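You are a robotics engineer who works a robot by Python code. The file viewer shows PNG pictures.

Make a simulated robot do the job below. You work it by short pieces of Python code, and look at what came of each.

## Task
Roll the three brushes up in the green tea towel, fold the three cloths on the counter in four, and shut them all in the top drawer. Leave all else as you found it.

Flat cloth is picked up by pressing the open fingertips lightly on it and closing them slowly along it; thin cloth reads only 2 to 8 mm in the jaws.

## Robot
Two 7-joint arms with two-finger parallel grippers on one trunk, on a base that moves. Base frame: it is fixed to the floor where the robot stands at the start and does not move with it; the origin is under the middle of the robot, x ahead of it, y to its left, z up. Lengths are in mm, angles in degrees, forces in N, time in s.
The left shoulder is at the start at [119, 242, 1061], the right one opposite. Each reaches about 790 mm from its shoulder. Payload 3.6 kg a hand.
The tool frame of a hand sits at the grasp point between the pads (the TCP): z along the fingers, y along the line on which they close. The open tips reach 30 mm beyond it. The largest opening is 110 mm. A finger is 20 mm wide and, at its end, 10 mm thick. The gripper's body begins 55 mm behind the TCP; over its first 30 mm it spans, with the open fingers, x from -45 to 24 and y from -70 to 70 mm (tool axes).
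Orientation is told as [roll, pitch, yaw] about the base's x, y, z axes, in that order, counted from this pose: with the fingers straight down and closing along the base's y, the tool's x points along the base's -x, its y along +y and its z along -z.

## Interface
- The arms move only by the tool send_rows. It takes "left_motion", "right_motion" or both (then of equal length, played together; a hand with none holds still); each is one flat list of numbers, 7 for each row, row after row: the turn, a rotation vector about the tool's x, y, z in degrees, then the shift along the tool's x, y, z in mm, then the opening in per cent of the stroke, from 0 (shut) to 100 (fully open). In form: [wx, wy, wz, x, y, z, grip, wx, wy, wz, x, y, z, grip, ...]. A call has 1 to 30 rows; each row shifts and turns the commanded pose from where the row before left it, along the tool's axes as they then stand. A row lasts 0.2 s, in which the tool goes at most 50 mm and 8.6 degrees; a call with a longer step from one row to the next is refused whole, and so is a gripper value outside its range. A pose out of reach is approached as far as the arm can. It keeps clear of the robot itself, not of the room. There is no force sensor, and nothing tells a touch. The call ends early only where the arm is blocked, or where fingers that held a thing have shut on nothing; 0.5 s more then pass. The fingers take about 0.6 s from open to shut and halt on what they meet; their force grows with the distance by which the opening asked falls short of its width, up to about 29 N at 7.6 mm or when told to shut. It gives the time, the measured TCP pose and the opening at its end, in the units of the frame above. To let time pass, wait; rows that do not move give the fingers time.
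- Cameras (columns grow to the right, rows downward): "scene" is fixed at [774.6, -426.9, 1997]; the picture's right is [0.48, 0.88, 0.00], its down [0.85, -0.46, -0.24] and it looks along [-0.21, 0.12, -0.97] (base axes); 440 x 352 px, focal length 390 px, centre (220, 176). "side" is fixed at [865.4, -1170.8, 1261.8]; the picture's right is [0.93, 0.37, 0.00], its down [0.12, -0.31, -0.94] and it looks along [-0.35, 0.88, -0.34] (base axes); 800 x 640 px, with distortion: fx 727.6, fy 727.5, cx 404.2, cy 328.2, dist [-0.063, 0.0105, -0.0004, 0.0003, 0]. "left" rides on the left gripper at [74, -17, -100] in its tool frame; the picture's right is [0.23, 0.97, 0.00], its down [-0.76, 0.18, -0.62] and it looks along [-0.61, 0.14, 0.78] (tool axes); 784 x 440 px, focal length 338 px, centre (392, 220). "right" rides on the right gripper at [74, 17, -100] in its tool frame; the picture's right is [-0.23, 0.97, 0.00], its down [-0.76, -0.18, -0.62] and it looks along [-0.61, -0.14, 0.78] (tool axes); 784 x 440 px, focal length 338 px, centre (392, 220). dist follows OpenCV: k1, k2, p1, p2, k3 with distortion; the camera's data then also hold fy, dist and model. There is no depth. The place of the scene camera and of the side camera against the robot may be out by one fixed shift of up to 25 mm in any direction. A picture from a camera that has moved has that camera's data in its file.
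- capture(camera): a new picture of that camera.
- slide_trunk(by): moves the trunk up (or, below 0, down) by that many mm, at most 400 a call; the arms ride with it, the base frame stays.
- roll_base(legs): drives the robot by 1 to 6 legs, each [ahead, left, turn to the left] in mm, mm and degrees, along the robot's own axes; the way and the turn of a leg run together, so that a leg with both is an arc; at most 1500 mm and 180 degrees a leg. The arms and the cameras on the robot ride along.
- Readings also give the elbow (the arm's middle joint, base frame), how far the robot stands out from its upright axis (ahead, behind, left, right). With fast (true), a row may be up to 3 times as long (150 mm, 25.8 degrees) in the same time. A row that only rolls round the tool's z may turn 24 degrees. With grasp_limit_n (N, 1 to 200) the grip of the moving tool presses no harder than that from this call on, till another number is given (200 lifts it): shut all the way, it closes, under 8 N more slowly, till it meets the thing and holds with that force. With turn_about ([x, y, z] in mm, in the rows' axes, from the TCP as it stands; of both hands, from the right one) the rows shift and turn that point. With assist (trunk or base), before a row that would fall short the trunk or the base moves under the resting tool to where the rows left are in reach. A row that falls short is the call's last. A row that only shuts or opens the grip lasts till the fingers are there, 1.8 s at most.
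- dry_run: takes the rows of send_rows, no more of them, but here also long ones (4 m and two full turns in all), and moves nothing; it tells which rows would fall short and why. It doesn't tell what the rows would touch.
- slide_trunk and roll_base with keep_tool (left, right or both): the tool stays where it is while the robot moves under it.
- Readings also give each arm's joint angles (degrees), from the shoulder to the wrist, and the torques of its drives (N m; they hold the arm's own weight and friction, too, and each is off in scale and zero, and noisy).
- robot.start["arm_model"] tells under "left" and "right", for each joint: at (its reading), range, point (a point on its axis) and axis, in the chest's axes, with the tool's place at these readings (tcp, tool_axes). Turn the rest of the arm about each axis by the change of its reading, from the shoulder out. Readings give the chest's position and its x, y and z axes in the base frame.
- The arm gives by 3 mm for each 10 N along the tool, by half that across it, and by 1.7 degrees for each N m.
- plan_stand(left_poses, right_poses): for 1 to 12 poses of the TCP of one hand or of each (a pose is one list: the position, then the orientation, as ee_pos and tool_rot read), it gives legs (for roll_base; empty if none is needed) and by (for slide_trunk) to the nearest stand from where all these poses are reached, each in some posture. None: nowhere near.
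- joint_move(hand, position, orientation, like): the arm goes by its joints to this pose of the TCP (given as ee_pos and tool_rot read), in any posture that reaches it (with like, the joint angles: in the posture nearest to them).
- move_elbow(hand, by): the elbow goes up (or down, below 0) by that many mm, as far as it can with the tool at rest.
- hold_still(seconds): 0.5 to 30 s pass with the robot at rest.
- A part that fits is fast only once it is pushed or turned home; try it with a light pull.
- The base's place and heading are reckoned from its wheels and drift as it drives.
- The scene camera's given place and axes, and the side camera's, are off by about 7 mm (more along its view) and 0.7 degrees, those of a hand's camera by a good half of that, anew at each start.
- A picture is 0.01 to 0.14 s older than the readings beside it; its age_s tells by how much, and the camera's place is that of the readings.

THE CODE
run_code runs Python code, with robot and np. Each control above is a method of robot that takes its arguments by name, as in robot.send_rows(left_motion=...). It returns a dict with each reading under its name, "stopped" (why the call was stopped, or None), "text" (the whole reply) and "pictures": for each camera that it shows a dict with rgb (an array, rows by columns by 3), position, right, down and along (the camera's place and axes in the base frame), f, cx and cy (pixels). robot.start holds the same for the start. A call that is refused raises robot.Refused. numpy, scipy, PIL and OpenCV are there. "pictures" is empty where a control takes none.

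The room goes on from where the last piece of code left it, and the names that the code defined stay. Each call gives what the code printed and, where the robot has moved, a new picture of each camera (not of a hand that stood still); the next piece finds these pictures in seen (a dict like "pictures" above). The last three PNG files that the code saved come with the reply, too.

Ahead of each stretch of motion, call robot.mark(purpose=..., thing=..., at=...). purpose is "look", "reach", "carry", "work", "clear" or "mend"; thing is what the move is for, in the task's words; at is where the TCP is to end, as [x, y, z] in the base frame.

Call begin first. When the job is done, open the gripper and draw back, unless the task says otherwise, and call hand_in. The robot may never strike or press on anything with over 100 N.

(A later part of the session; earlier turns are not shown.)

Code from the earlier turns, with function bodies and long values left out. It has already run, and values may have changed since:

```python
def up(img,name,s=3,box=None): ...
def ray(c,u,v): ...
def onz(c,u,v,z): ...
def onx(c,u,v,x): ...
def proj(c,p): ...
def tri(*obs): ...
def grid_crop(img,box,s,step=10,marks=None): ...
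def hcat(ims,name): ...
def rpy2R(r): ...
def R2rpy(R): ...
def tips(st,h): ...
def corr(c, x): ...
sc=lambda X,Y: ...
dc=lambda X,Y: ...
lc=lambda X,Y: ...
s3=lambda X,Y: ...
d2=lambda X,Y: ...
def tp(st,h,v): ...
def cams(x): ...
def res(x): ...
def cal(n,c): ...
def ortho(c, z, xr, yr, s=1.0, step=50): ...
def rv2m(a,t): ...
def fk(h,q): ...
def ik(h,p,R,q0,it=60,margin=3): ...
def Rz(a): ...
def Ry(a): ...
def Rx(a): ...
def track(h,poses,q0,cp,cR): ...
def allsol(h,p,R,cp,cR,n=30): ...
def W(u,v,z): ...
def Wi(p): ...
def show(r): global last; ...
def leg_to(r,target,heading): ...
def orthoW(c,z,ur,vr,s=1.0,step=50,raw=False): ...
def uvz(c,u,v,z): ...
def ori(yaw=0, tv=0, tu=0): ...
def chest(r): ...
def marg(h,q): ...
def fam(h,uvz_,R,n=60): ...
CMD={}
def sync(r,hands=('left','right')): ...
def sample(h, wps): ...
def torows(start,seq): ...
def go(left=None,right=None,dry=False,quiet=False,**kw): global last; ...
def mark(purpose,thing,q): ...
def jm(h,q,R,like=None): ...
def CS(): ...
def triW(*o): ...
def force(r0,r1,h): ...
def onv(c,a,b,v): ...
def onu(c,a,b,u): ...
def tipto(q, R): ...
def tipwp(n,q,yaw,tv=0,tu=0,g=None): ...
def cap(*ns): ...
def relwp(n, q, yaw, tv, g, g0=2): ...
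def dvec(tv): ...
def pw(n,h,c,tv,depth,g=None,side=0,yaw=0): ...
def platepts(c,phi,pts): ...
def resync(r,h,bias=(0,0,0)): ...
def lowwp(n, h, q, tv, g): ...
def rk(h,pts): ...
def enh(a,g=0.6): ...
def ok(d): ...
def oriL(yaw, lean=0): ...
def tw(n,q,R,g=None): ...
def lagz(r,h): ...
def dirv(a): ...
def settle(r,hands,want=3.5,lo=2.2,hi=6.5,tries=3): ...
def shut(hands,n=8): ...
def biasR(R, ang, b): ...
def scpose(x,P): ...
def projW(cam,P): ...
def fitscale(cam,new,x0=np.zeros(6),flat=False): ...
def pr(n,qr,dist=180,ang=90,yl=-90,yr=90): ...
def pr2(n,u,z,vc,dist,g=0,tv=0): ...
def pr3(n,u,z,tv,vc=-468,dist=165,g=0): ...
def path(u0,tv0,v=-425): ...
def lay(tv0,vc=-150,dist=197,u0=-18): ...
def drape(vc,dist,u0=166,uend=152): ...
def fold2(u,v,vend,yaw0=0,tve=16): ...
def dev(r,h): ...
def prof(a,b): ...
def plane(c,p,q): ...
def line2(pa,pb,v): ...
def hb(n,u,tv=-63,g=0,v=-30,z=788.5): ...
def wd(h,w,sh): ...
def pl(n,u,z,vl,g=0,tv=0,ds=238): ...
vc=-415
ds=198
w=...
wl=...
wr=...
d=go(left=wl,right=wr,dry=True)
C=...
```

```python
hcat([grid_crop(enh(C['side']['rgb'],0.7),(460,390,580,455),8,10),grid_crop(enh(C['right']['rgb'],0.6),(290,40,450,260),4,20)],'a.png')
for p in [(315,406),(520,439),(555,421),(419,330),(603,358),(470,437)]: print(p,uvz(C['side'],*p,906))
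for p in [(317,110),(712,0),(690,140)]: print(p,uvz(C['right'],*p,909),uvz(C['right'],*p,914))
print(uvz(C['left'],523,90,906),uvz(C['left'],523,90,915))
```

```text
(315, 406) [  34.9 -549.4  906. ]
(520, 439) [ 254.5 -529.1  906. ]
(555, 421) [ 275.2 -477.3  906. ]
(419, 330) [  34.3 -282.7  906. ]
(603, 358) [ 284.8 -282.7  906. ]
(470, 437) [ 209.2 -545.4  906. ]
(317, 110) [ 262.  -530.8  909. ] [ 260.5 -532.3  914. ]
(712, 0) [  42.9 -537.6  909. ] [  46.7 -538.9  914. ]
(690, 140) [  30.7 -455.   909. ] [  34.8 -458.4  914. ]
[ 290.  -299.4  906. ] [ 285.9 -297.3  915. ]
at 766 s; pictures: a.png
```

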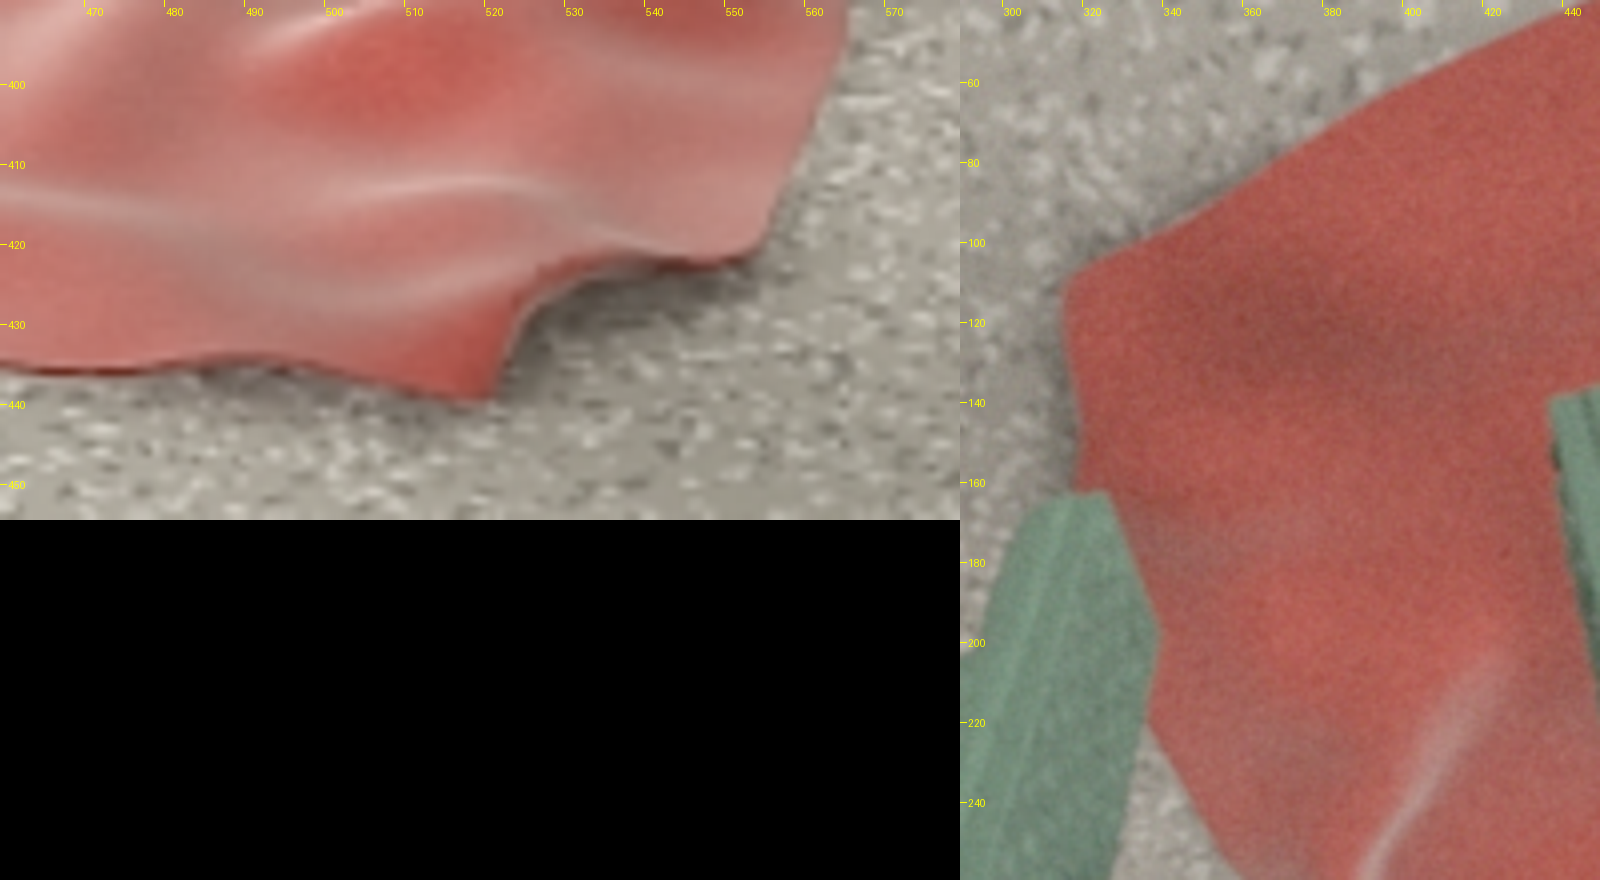

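```python
mark('reach','red cloth',(166,-330,933))
wl=[tipwp(3,(167,-330,935),-90,0,0,48),tipwp(2,(166.5,-330,902.5),-90,0,0,48)]
wr=[tipwp(3,(167,-525,938),90,0,0,48),tipwp(2,(167,-525,906),90,0,0,48)]
r=go(left=wl,right=wr)
r=settle(r,['left','right'],want=4.5,lo=3.2,hi=7)
print(dev(r,'left').round(2).tolist(),dev(r,'right').round(2).tolist(),Wi(CMD['left'][0]),Wi(CMD['right'][0]))
C=cap('left','right','side','scene')
hcat([orthoW(C['left'],906,(0,330),(-470,-260),2.6,20),orthoW(C['right'],909,(0,330),(-590,-380),2.6,20)],'b.png')
```

```text
t 768.2 stopped None
left uvz [ 165.6 -330.8  935.9] rot [ -0.3   0.  -94.3] grip 45.6 q [  58.6   27.9  -65.2   85.7   96.6 -114.3   -2.3] tq [10.72, 0.87, 4.07, 1.77, -0.03, 0.29, -0.1]
right uvz [ 166.2 -524.2  941.5] rot [-0.4  0.2 85.4] grip 48.1 q [ 79.3  11.6 -96.3  74.7 105.3 -92.5   3.4] tq [9.85, -0.28, 2.81, 0.55, 0.31, 0.27, -0.07]
left lag [-0.9 -0.8  3.4] 0.3
right lag [-0.8  0.8  5.5] 0.5
[0.0, 0.3, -0.02] [-0.2, -0.4, -0.32] [ 166.5 -330.   932.5] [ 167. -525.  936.]
at 768 s; pictures: scene, right, left, side, b.png
```

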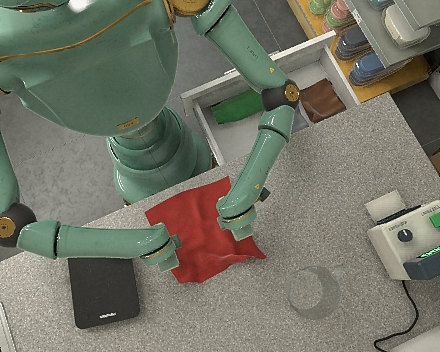

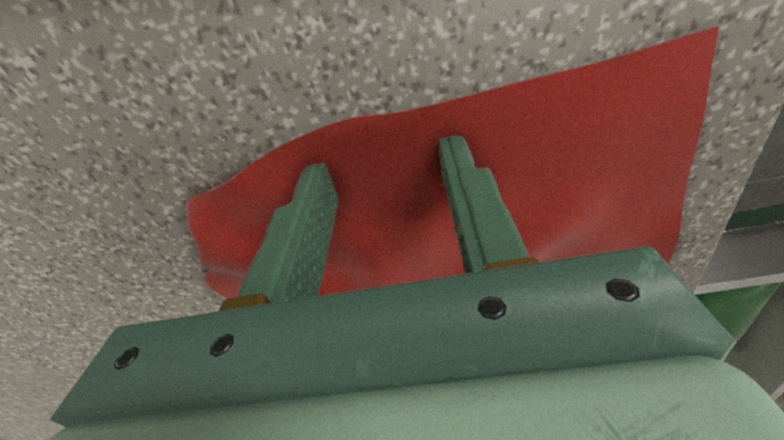

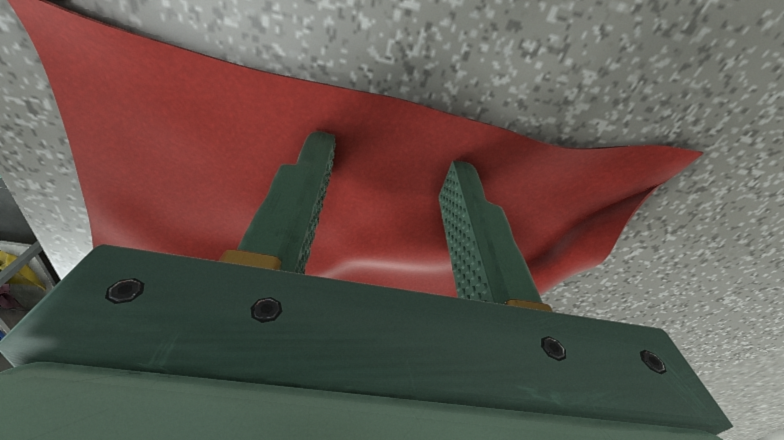

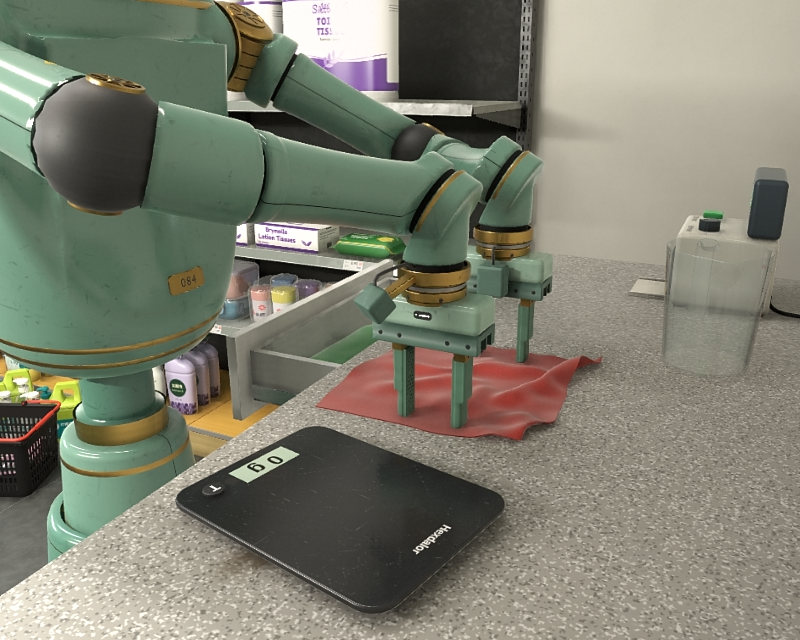

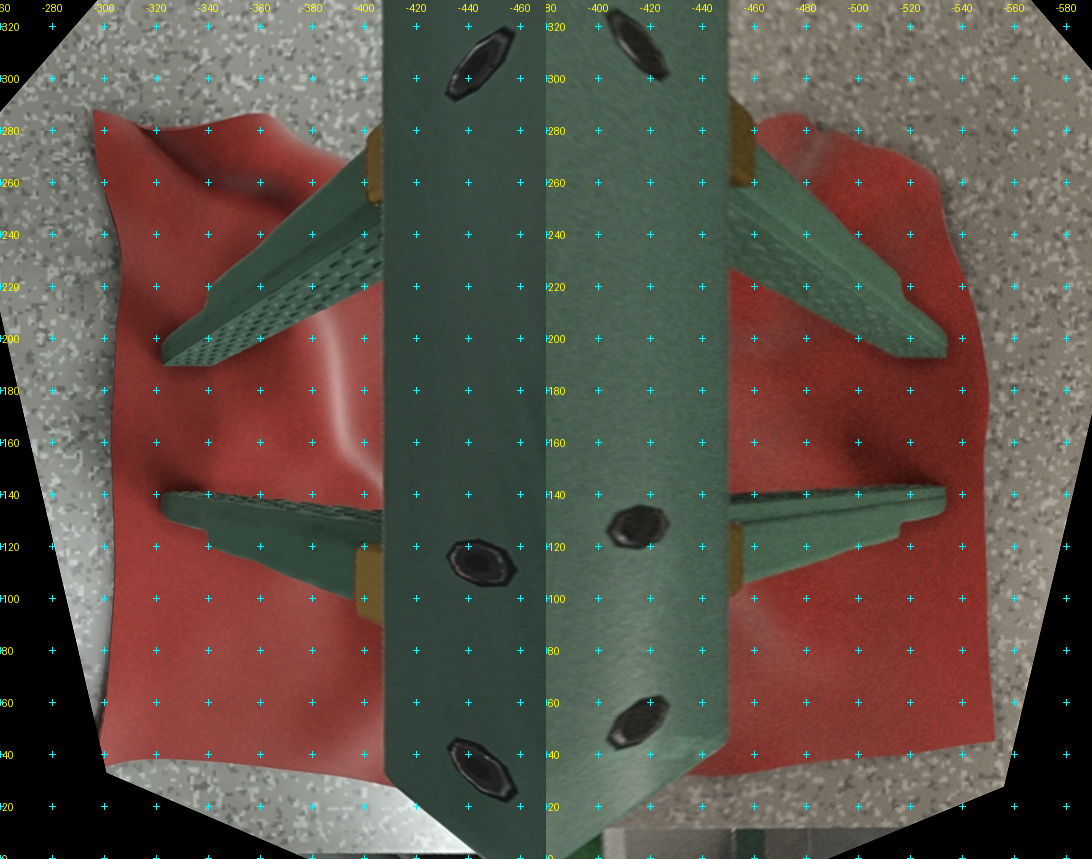

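```python
RL=biasR(ori(-90),0,0.25);RR=biasR(ori(90),180,0.3)
r=go(left=[tw(1,(166.5,-330,901.7),RL,46),(8,None,None,0),(2,None,None,0)],right=[tw(1,(167,-525,906.5),RR,46),(8,None,None,0),(2,None,None,0)])
Ca=cap('left','right')
hcat([orthoW(Ca['left'],906,(0,330),(-470,-260),2.6,20),orthoW(Ca['right'],910,(0,330),(-590,-380),2.6,20)],'b.png')
if min(r['left_grip_width'],r['right_grip_width'])>1.5:
    mark('work','red cloth',(152,-315,945))
    w=drape(-425,196,166,152)[:2]
    wl=[a for a,b in w];wr=[b for a,b in w]
    d=go(left=wl,right=wr,dry=True)
    if ok(d):
        r=go(left=wl,right=wr)
        C=cap('left','right','side','scene')
        hcat([grid_crop(enh(C['side']['rgb'],0.7),(290,220,500,420),4,50),grid_crop(enh(C['scene']['rgb'],0.7),(120,150,280,290),5,50)],'a.png')
```

```text
t 775.3 stopped None
left uvz [ 165.3 -330.9  935.8] rot [ -0.4  -0.2 -94.6] grip 5.4 q [  58.5   27.9  -65.2   85.7   96.7 -114.2   -2.8] tq [10.16, 1.49, 3.78, 0.87, -0.21, 0.06, -0.15]
right uvz [ 165.7 -524.4  941.5] rot [-0.7  0.1 85.6] grip 4.9 q [ 79.3  11.8 -96.3  75.2 104.8 -92.2   3.6] tq [11.63, 0.16, 3.91, 0.5, -0.02, 0.15, 0.04]
left lag [-1.4 -0.9  4.1] 0.4
right lag [-1.1  0.6  5. ] 0.4
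left rows 9 max turn 1.3 max step 31.9
right rows 9 max turn 1.2 max step 31.3
every row is in reach
t 777.7 stopped None
left uvz [  47.1 -327.3 1077.2] rot [ -5.    0.1 -94.4] grip 2.4 q [  77.5   42.2  -73.6  120.2  131.7 -127.2   31.4] tq [12.13, 0.74, 6.51, -0.06, 0.15, 0.02, -0.15]
right uvz [  51.  -522.6 1081.6] rot [ 4.8  0.1 85.7] grip 2.4 q [  98.    19.3  -96.4  107.5  128.1 -101.5   29.1] tq [13.73, 0.37, 6.97, -0.97, 0.26, 0.07, -0.02]
left lag [-0.6 -0.3 -0.7] 0.2
right lag [-0.6  0.4  0.7] 0.2
at 779 s; pictures: scene, right, left, side, b.png, a.png
```

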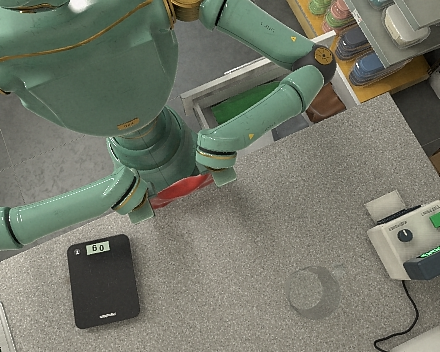

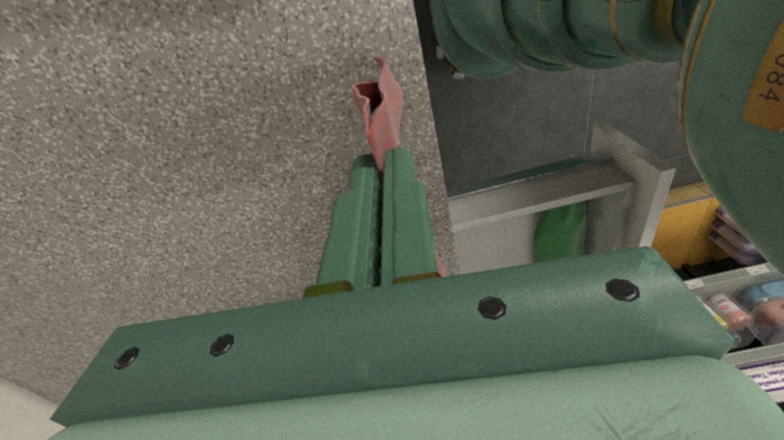

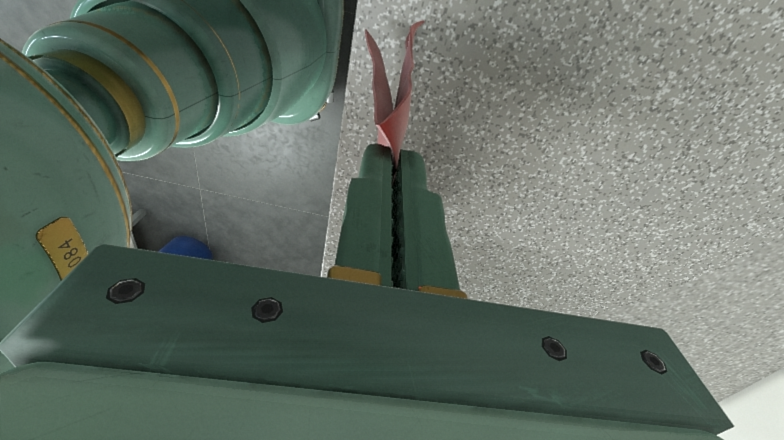

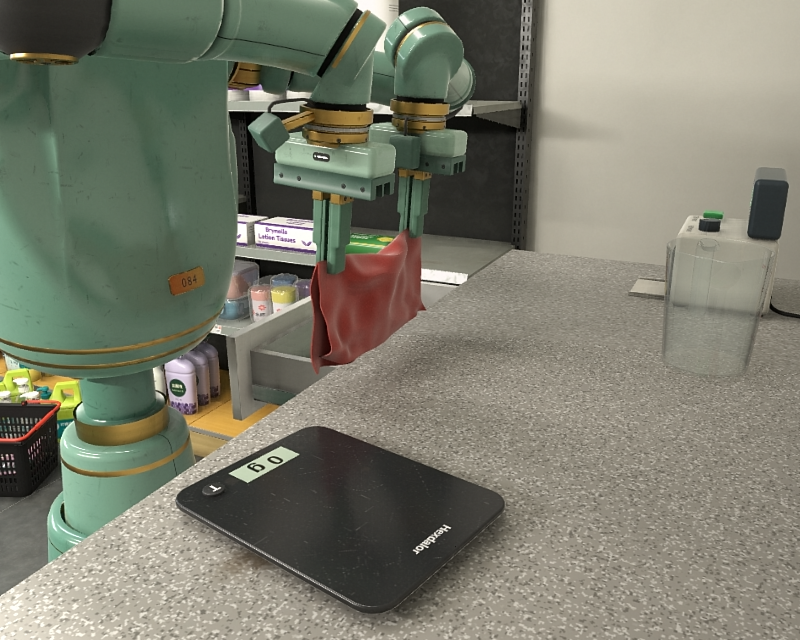

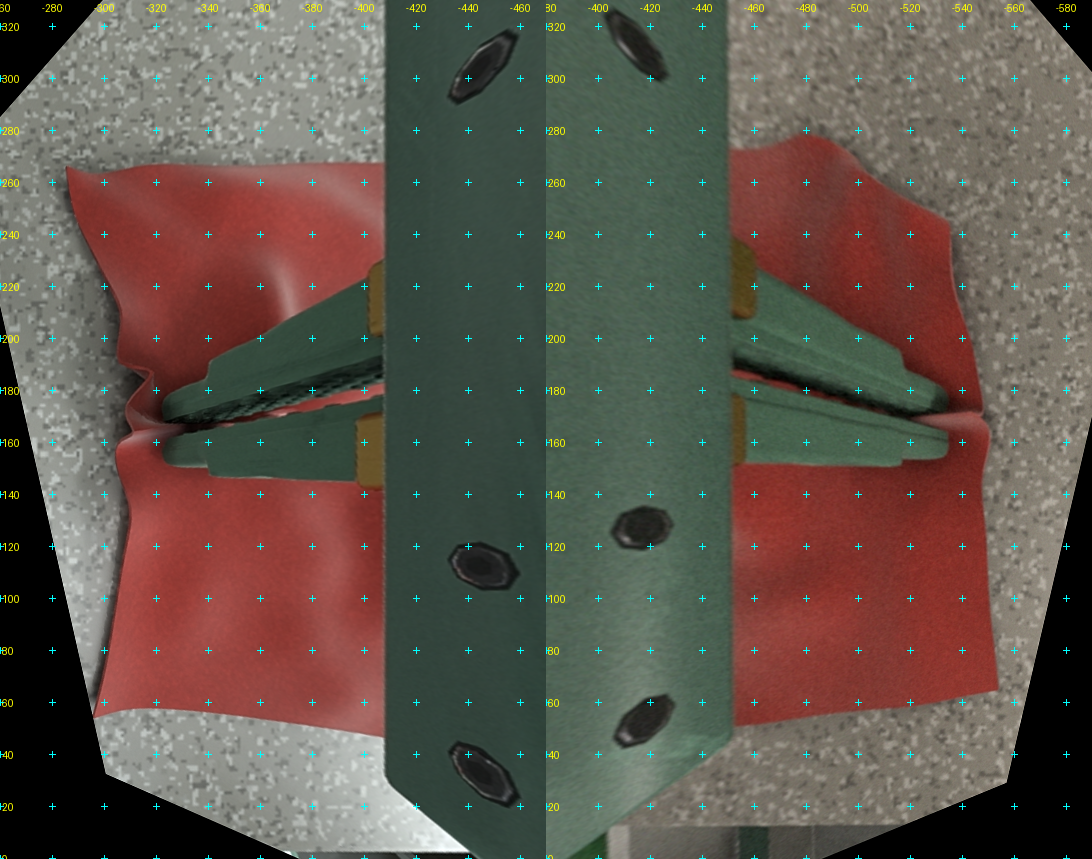

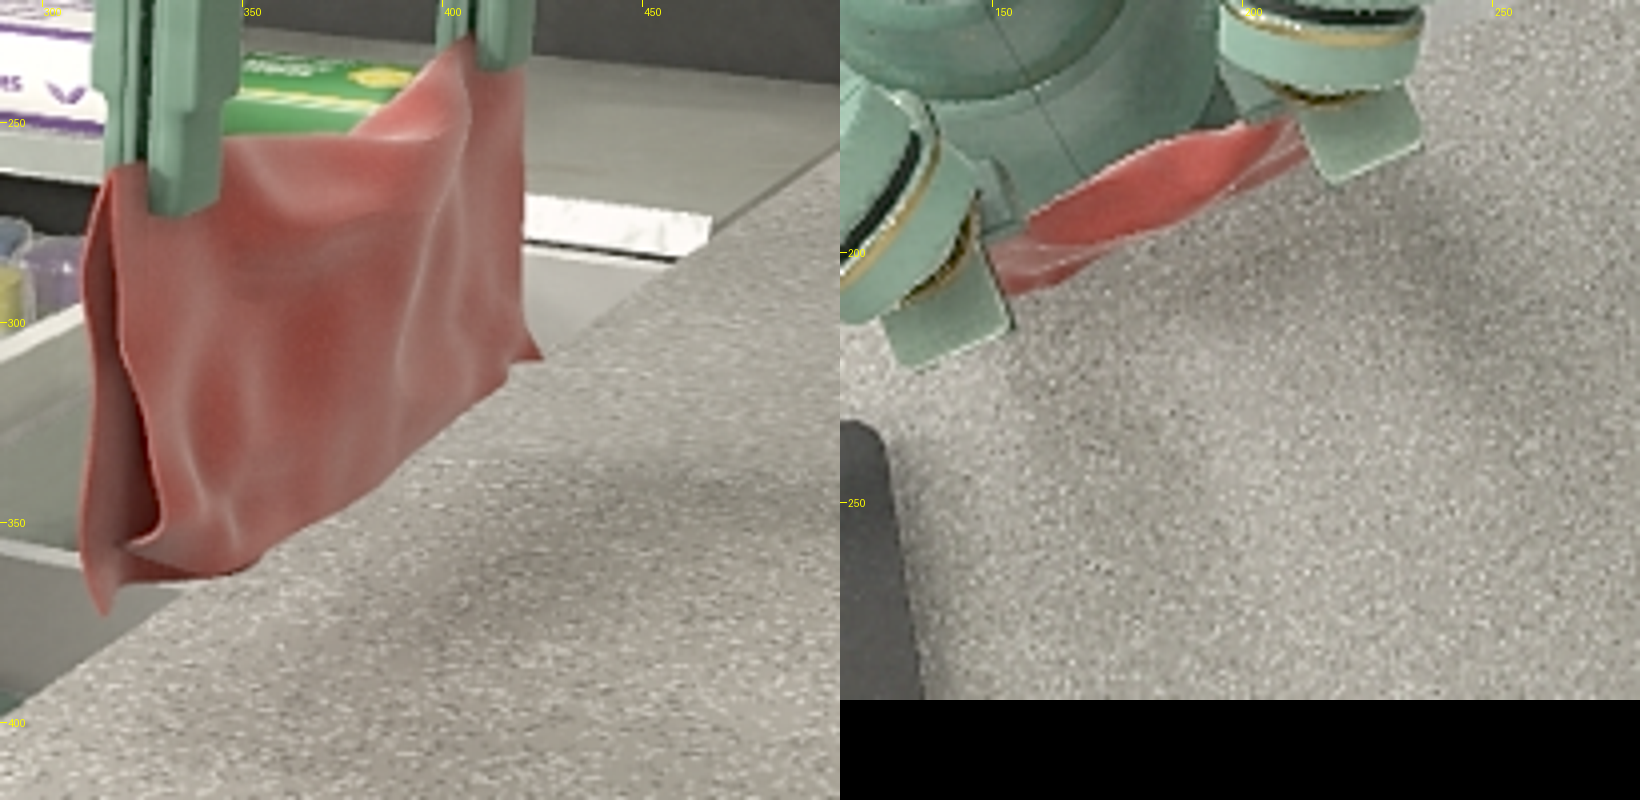

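```python
vc=-425;ds=197
w=[pr2(3,14,1030,vc,ds,0,6),pr2(2,34,1013,vc,ds,0,7),pr2(3,78,992,vc,ds,0,10)]
wl=[a for a,b in w];wr=[b for a,b in w]
d=go(left=wl,right=wr,dry=True)
if ok(d):
    r=go(left=wl,right=wr)
    C=cap('left','right','side','scene')
    hcat([grid_crop(enh(C['side']['rgb'],0.7),(290,270,500,430),5,50),grid_crop(enh(C['right']['rgb'],0.6),(300,0,560,200),3,50)],'a.png')
```

```text
left rows 8 max turn 1.0 max step 19.8
right rows 8 max turn 1.0 max step 19.8
every row is in reach
t 781.5 stopped None
left uvz [  82.7 -326.4 1021.4] rot [ -9.9  -0.1 -94.4] grip 2.2 q [  70.    37.7  -72.5  106.3  126.1 -126.4   20.4] tq [13.23, 0.76, 6.65, 1.02, 0.26, -0.04, -0.14]
right uvz [  86.9 -523.  1025.2] rot [10.3  0.3 85.4] grip 2.4 q [  90.2   16.7  -97.5   93.4  126.9 -101.4   17.9] tq [14.26, 0.66, 7.14, 0.59, 0.21, 0.17, -0.01]
left lag [-0.5  0.1 -0.1] 0.2
right lag [-0.3  0.5  0.7] 0.5
at 782 s; pictures: scene, right, left, side, a.png
```

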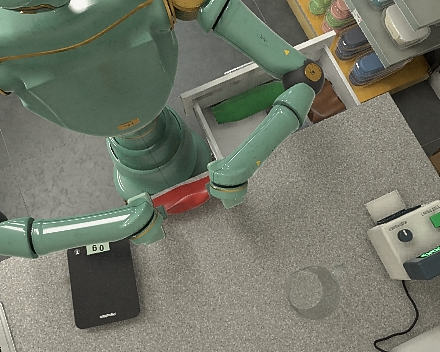

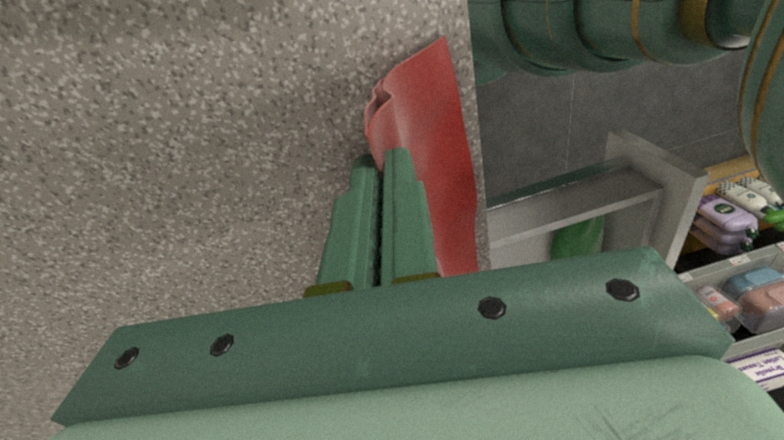

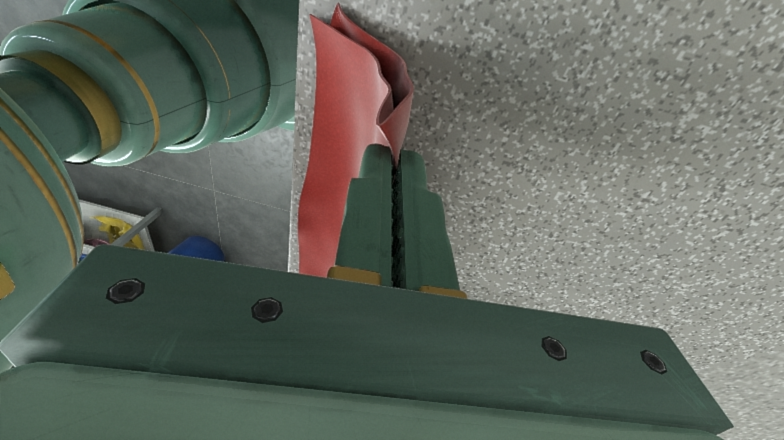

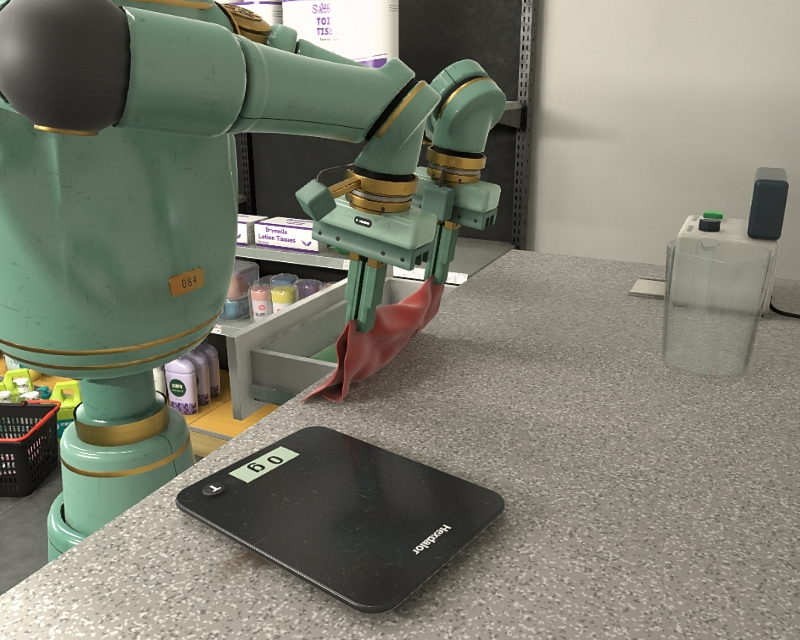

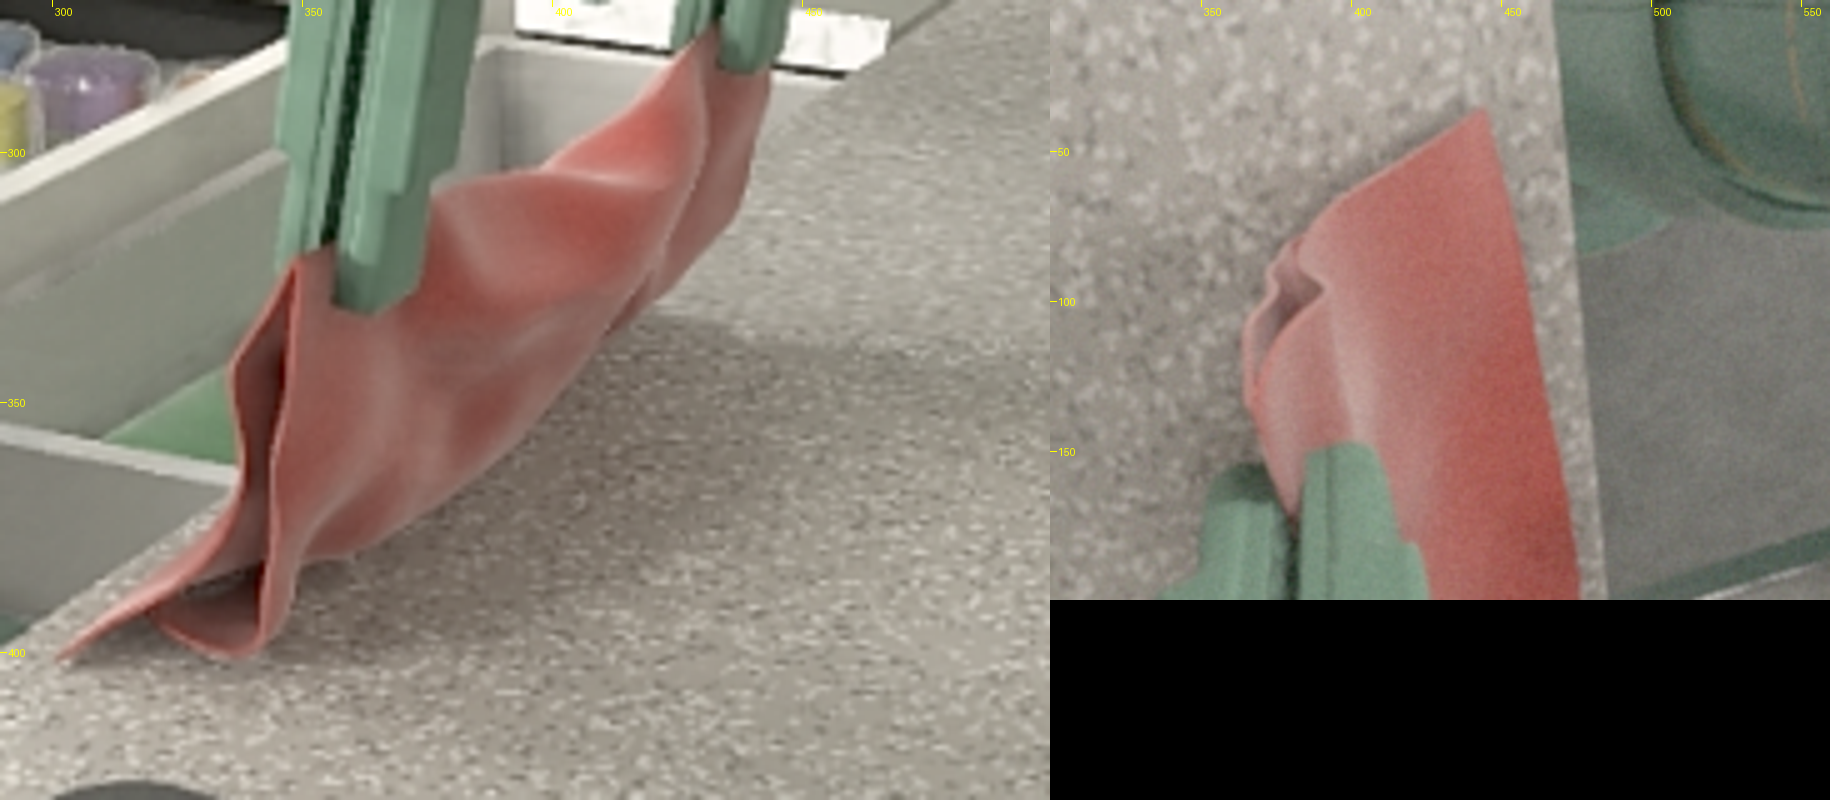

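```python
w=[pr2(3,120,962,vc,ds,0,14),pr2(2,150,936,vc,ds,0,17),pr2(2,174,917,vc,ds,0,17)]
wl=[a for a,b in w];wr=[b for a,b in w]
d=go(left=wl,right=wr,dry=True)
if ok(d):
    r=go(left=wl,right=wr)
    C=cap('left','right','side','scene')
    hcat([grid_crop(enh(C['side']['rgb'],0.7),(320,300,530,450),5,50),orthoW(C['scene'],907,(-10,250),(-590,-260),2.2,50)],'a.png')
```

```text
left rows 7 max turn 1.5 max step 21.0
right rows 7 max turn 1.5 max step 21.0
every row is in reach
t 783.6 stopped None
left uvz [ 182.2 -326.8  945.5] rot [-16.7   0.1 -94.5] grip 2.4 q [  66.9   19.7  -68.5   62.8  116.9 -125.9   -6.6] tq [15.24, 0.27, 5.69, 2.34, 0.09, 0.02, -0.14]
right uvz [ 186.8 -523.6  949. ] rot [17.   0.1 85.7] grip 2.4 q [  79.5   -0.2  -93.8   43.5  128.8 -108.   -11.6] tq [16.57, -0.2, 4.19, 0.99, 0.2, 0.05, 0.04]
left lag [-0.6 -0.3 -0.2] 0.4
right lag [ 0.  -0.1  0.3] 0.1
at 784 s; pictures: scene, right, left, side, a.png
```

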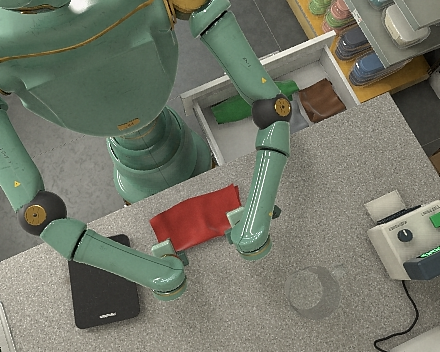

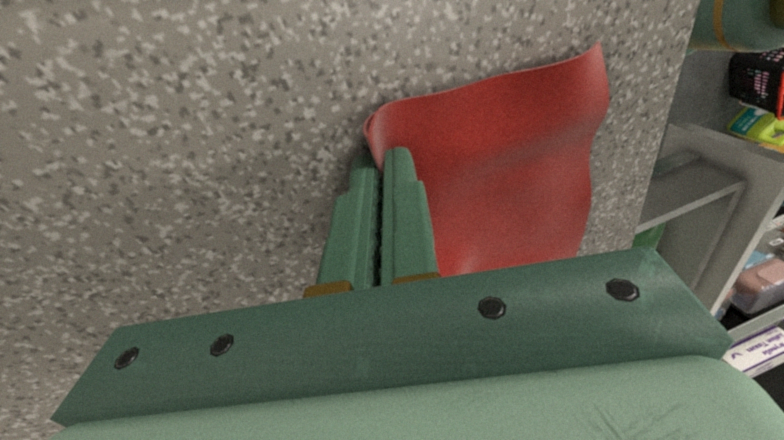

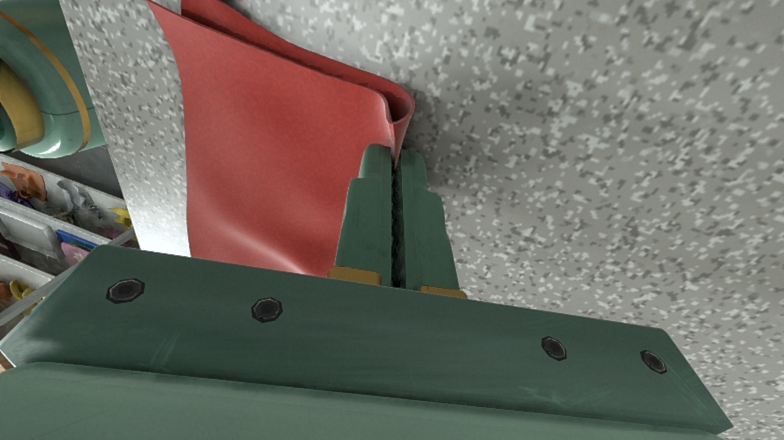

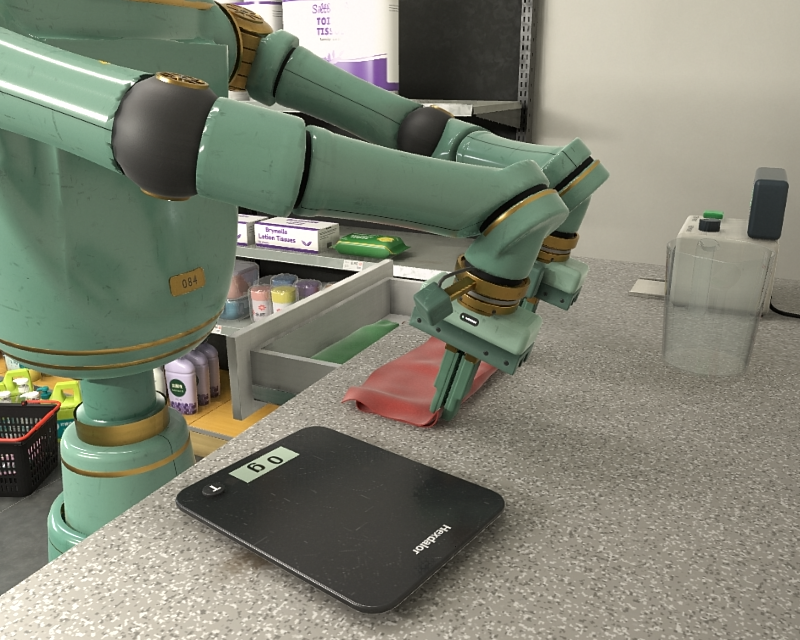

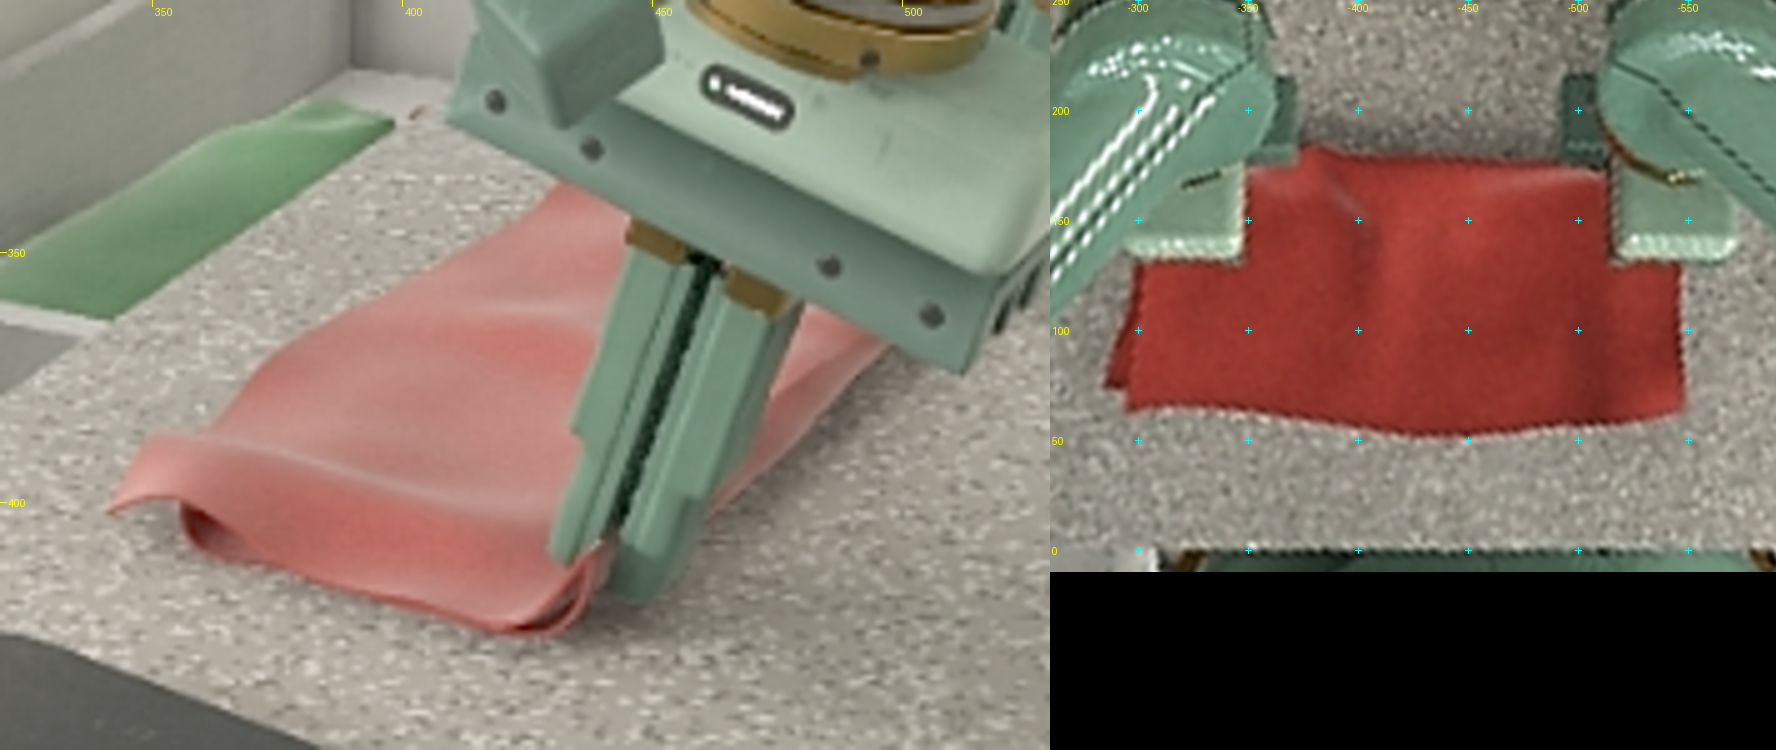

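```python
mark('clear','red cloth',(135,-385,1015))
wl=[tipwp(3,(191,-326,917),-90,17,0,24),tipwp(2,(198,-326,958),-88,10,0,30),tipwp(11,(128,-375,990),0,0,0,62)]
wr=[tipwp(3,(193,-523,920),90,15,0,24),tipwp(2,(198,-526,961),90,9,0,30),tipwp(6,(120,-585,1000),90,0,0,30)]
d=go(left=wl,right=wr,dry=True)
if ok(d):
    r=go(left=wl,right=wr)
    C=cap('left','right','side','scene')
    hcat([grid_crop(enh(C['side']['rgb'],0.7),(320,300,530,450),5,50),orthoW(C['scene'],907,(-10,250),(-590,-260),2.2,50)],'a.png')
    hcat([orthoW(C['left'],908,(30,230),(-570,-270),2.6,20),orthoW(C['right'],912,(30,230),(-570,-400),2.6,20)],'b.png')
```

```text
left rows 16 max turn 8.0 max step 22.1
right rows 16 max turn 3.0 max step 23.3
every row is in reach
t 787.2 stopped None
left uvz [ 128.2 -375.3 1019.9] rot [ 0.2 -0.1 -4.4] grip 62.4 q [  78.7   30.   -83.1  100.   112.8 -111.5  104.9] tq [13.1, -0.28, 7.11, 0.94, 0.02, 0.06, -0.11]
right uvz [ 119.4 -584.7 1030. ] rot [ 0.2  0.1 85.6] grip 30.5 q [ 91.6  27.4 -98.  100.9 115.9 -97.9  14.1] tq [14.59, 0.17, 6.8, 0.43, 0.02, 0.01, -0.01]
left lag [ 0.2 -0.3 -0.1] 0.3
right lag [-0.6  0.3  0. ] 0.3
at 787 s; pictures: scene, right, left, side, a.png, b.png
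```

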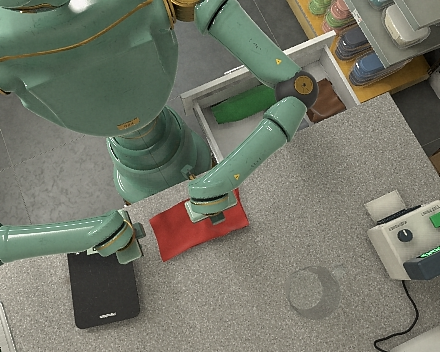

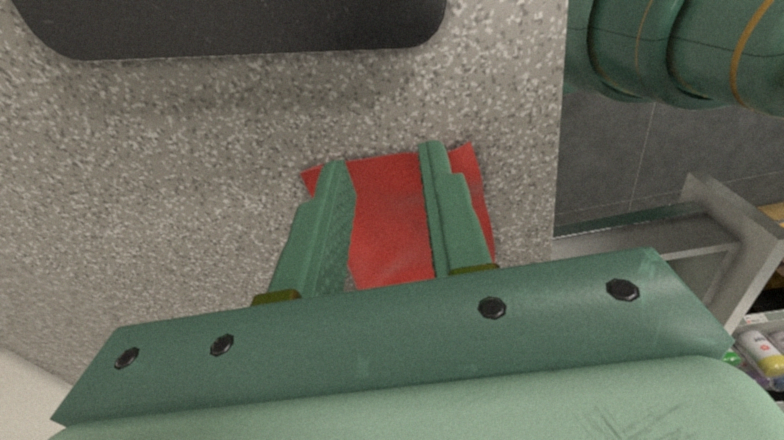

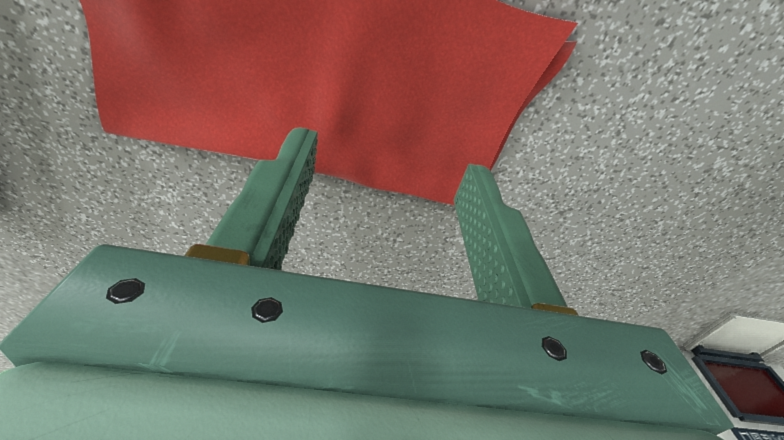

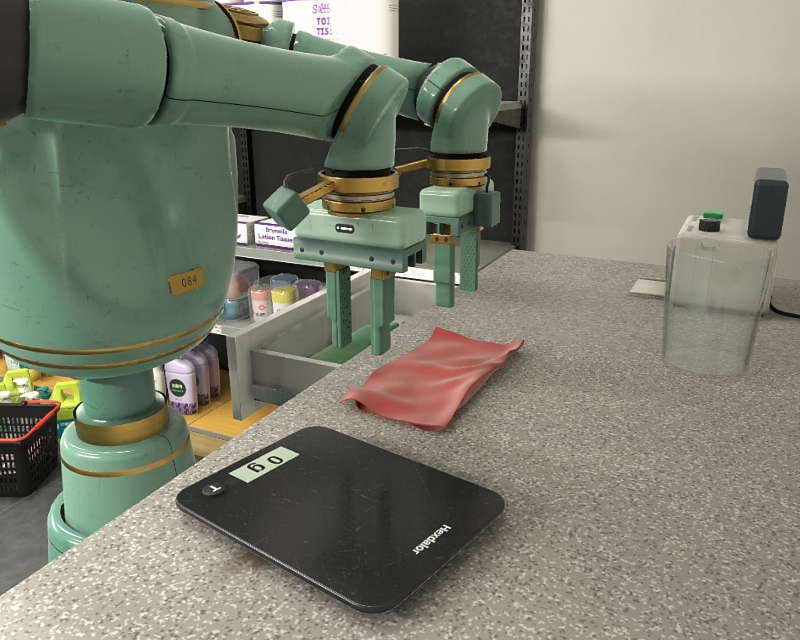

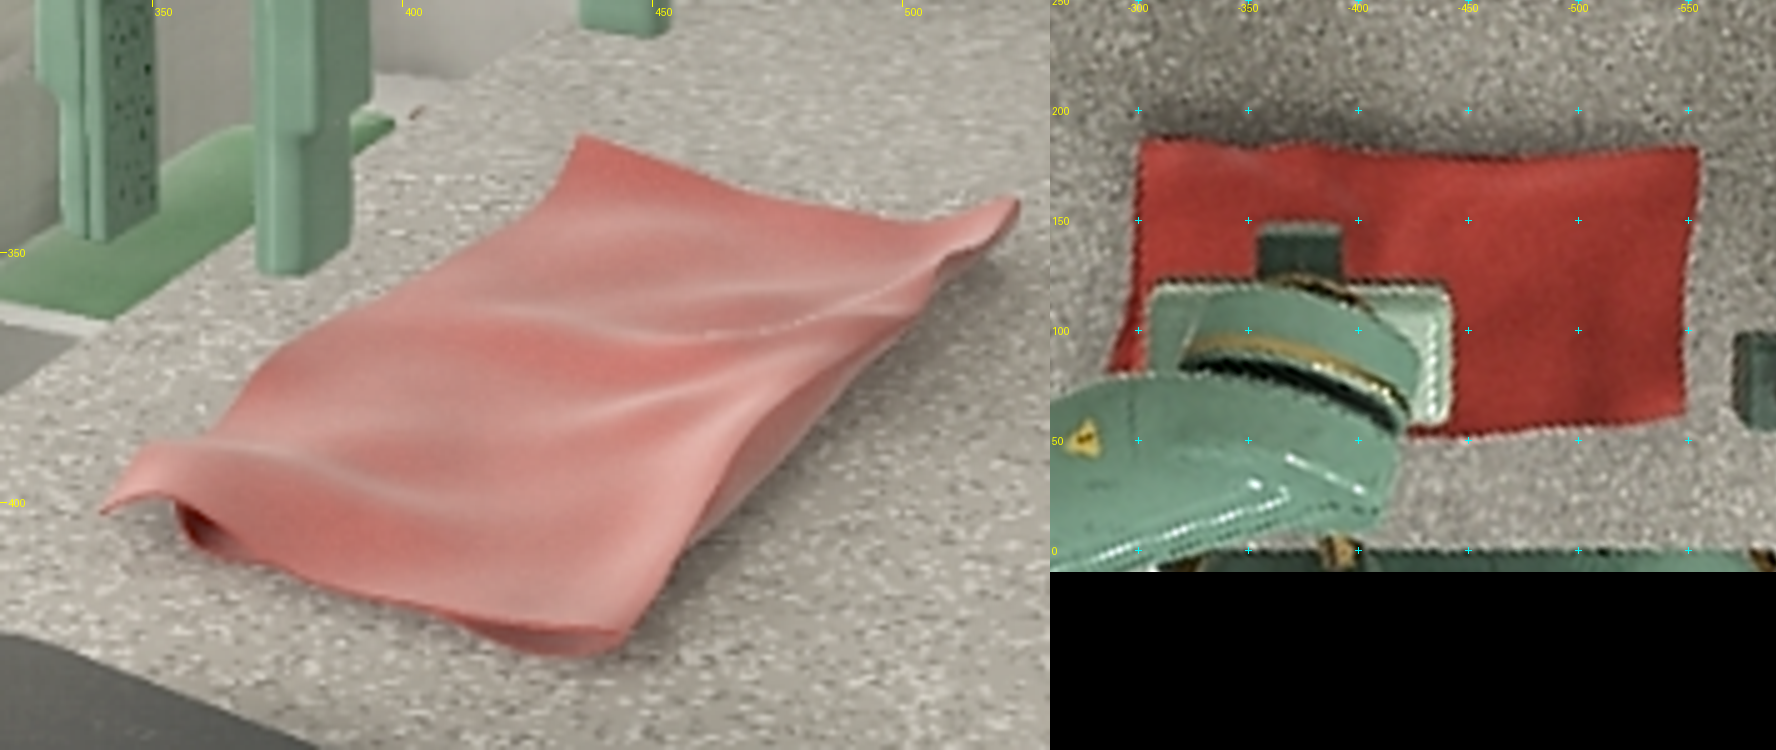

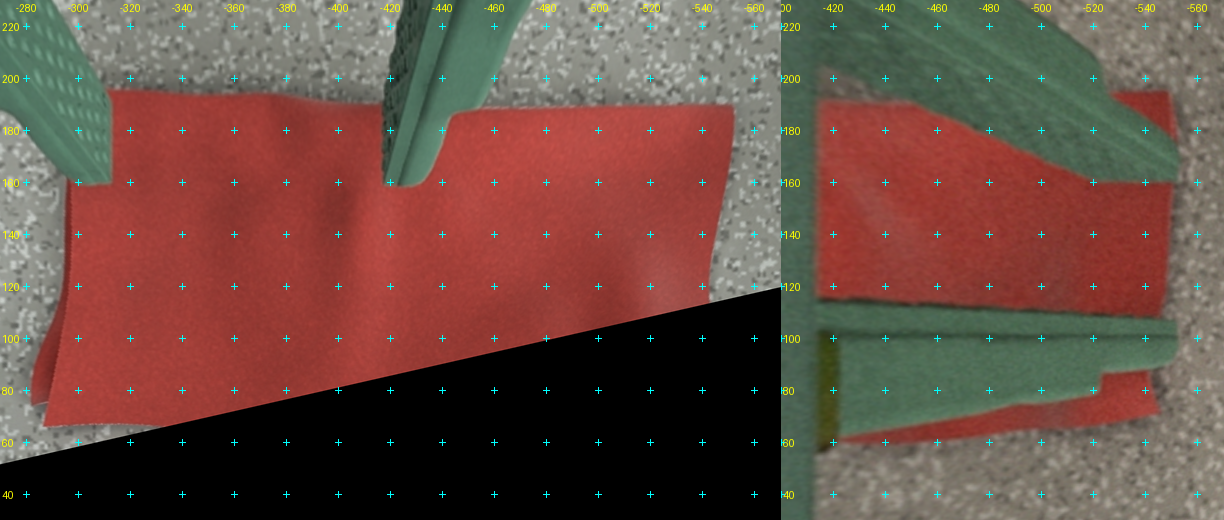

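```python
mark('reach','red cloth',(127,-420,932))
RL=biasR(ori(0),-90,0.3)
wl=[tw(4,(127,-420,930),RL,62),tw(2,(127,-420,901.5),RL,62)]
wr=[tipwp(6,(120,-685,1020),90,0,0,40)]
d=go(left=wl,right=wr,dry=True)
if ok(d):
    r=go(left=wl,right=wr)
    print(dev(r,'left').round(2).tolist())
    C=cap('left','side')
    hcat([orthoW(C['left'],907,(30,230),(-570,-270),2.6,20),grid_crop(enh(C['side']['rgb'],0.7),(330,300,540,450),4,50)],'b.png')
```

```text
left rows 6 max turn 0.1 max step 23.2
right rows 6 max turn 0.0 max step 22.3
every row is in reach
t 789.0 stopped None
left uvz [ 127.3 -420.8  936.8] rot [ 0.2 -0.1 -4.4] grip 62.1 q [  69.7   20.8  -85.4   89.5   99.4 -103.6  100.8] tq [8.73, -0.75, 2.91, 0.13, 0.21, 0.38, -0.18]
right uvz [ 118.  -684.4 1051.1] rot [-0.3  0.1 85.6] grip 40.5 q [  93.4   44.3  -96.8  108.3  117.7 -100.1    5.4] tq [13.84, 0.18, 6.76, -0.21, 0.09, -0.05, 0.1]
left lag [ 0.3 -0.6  5.3] 0.2
right lag [-2.   0.6  1.1] 0.3
[-0.1, -0.1, -0.12]
at 789 s; pictures: scene, right, left, side, b.png
```

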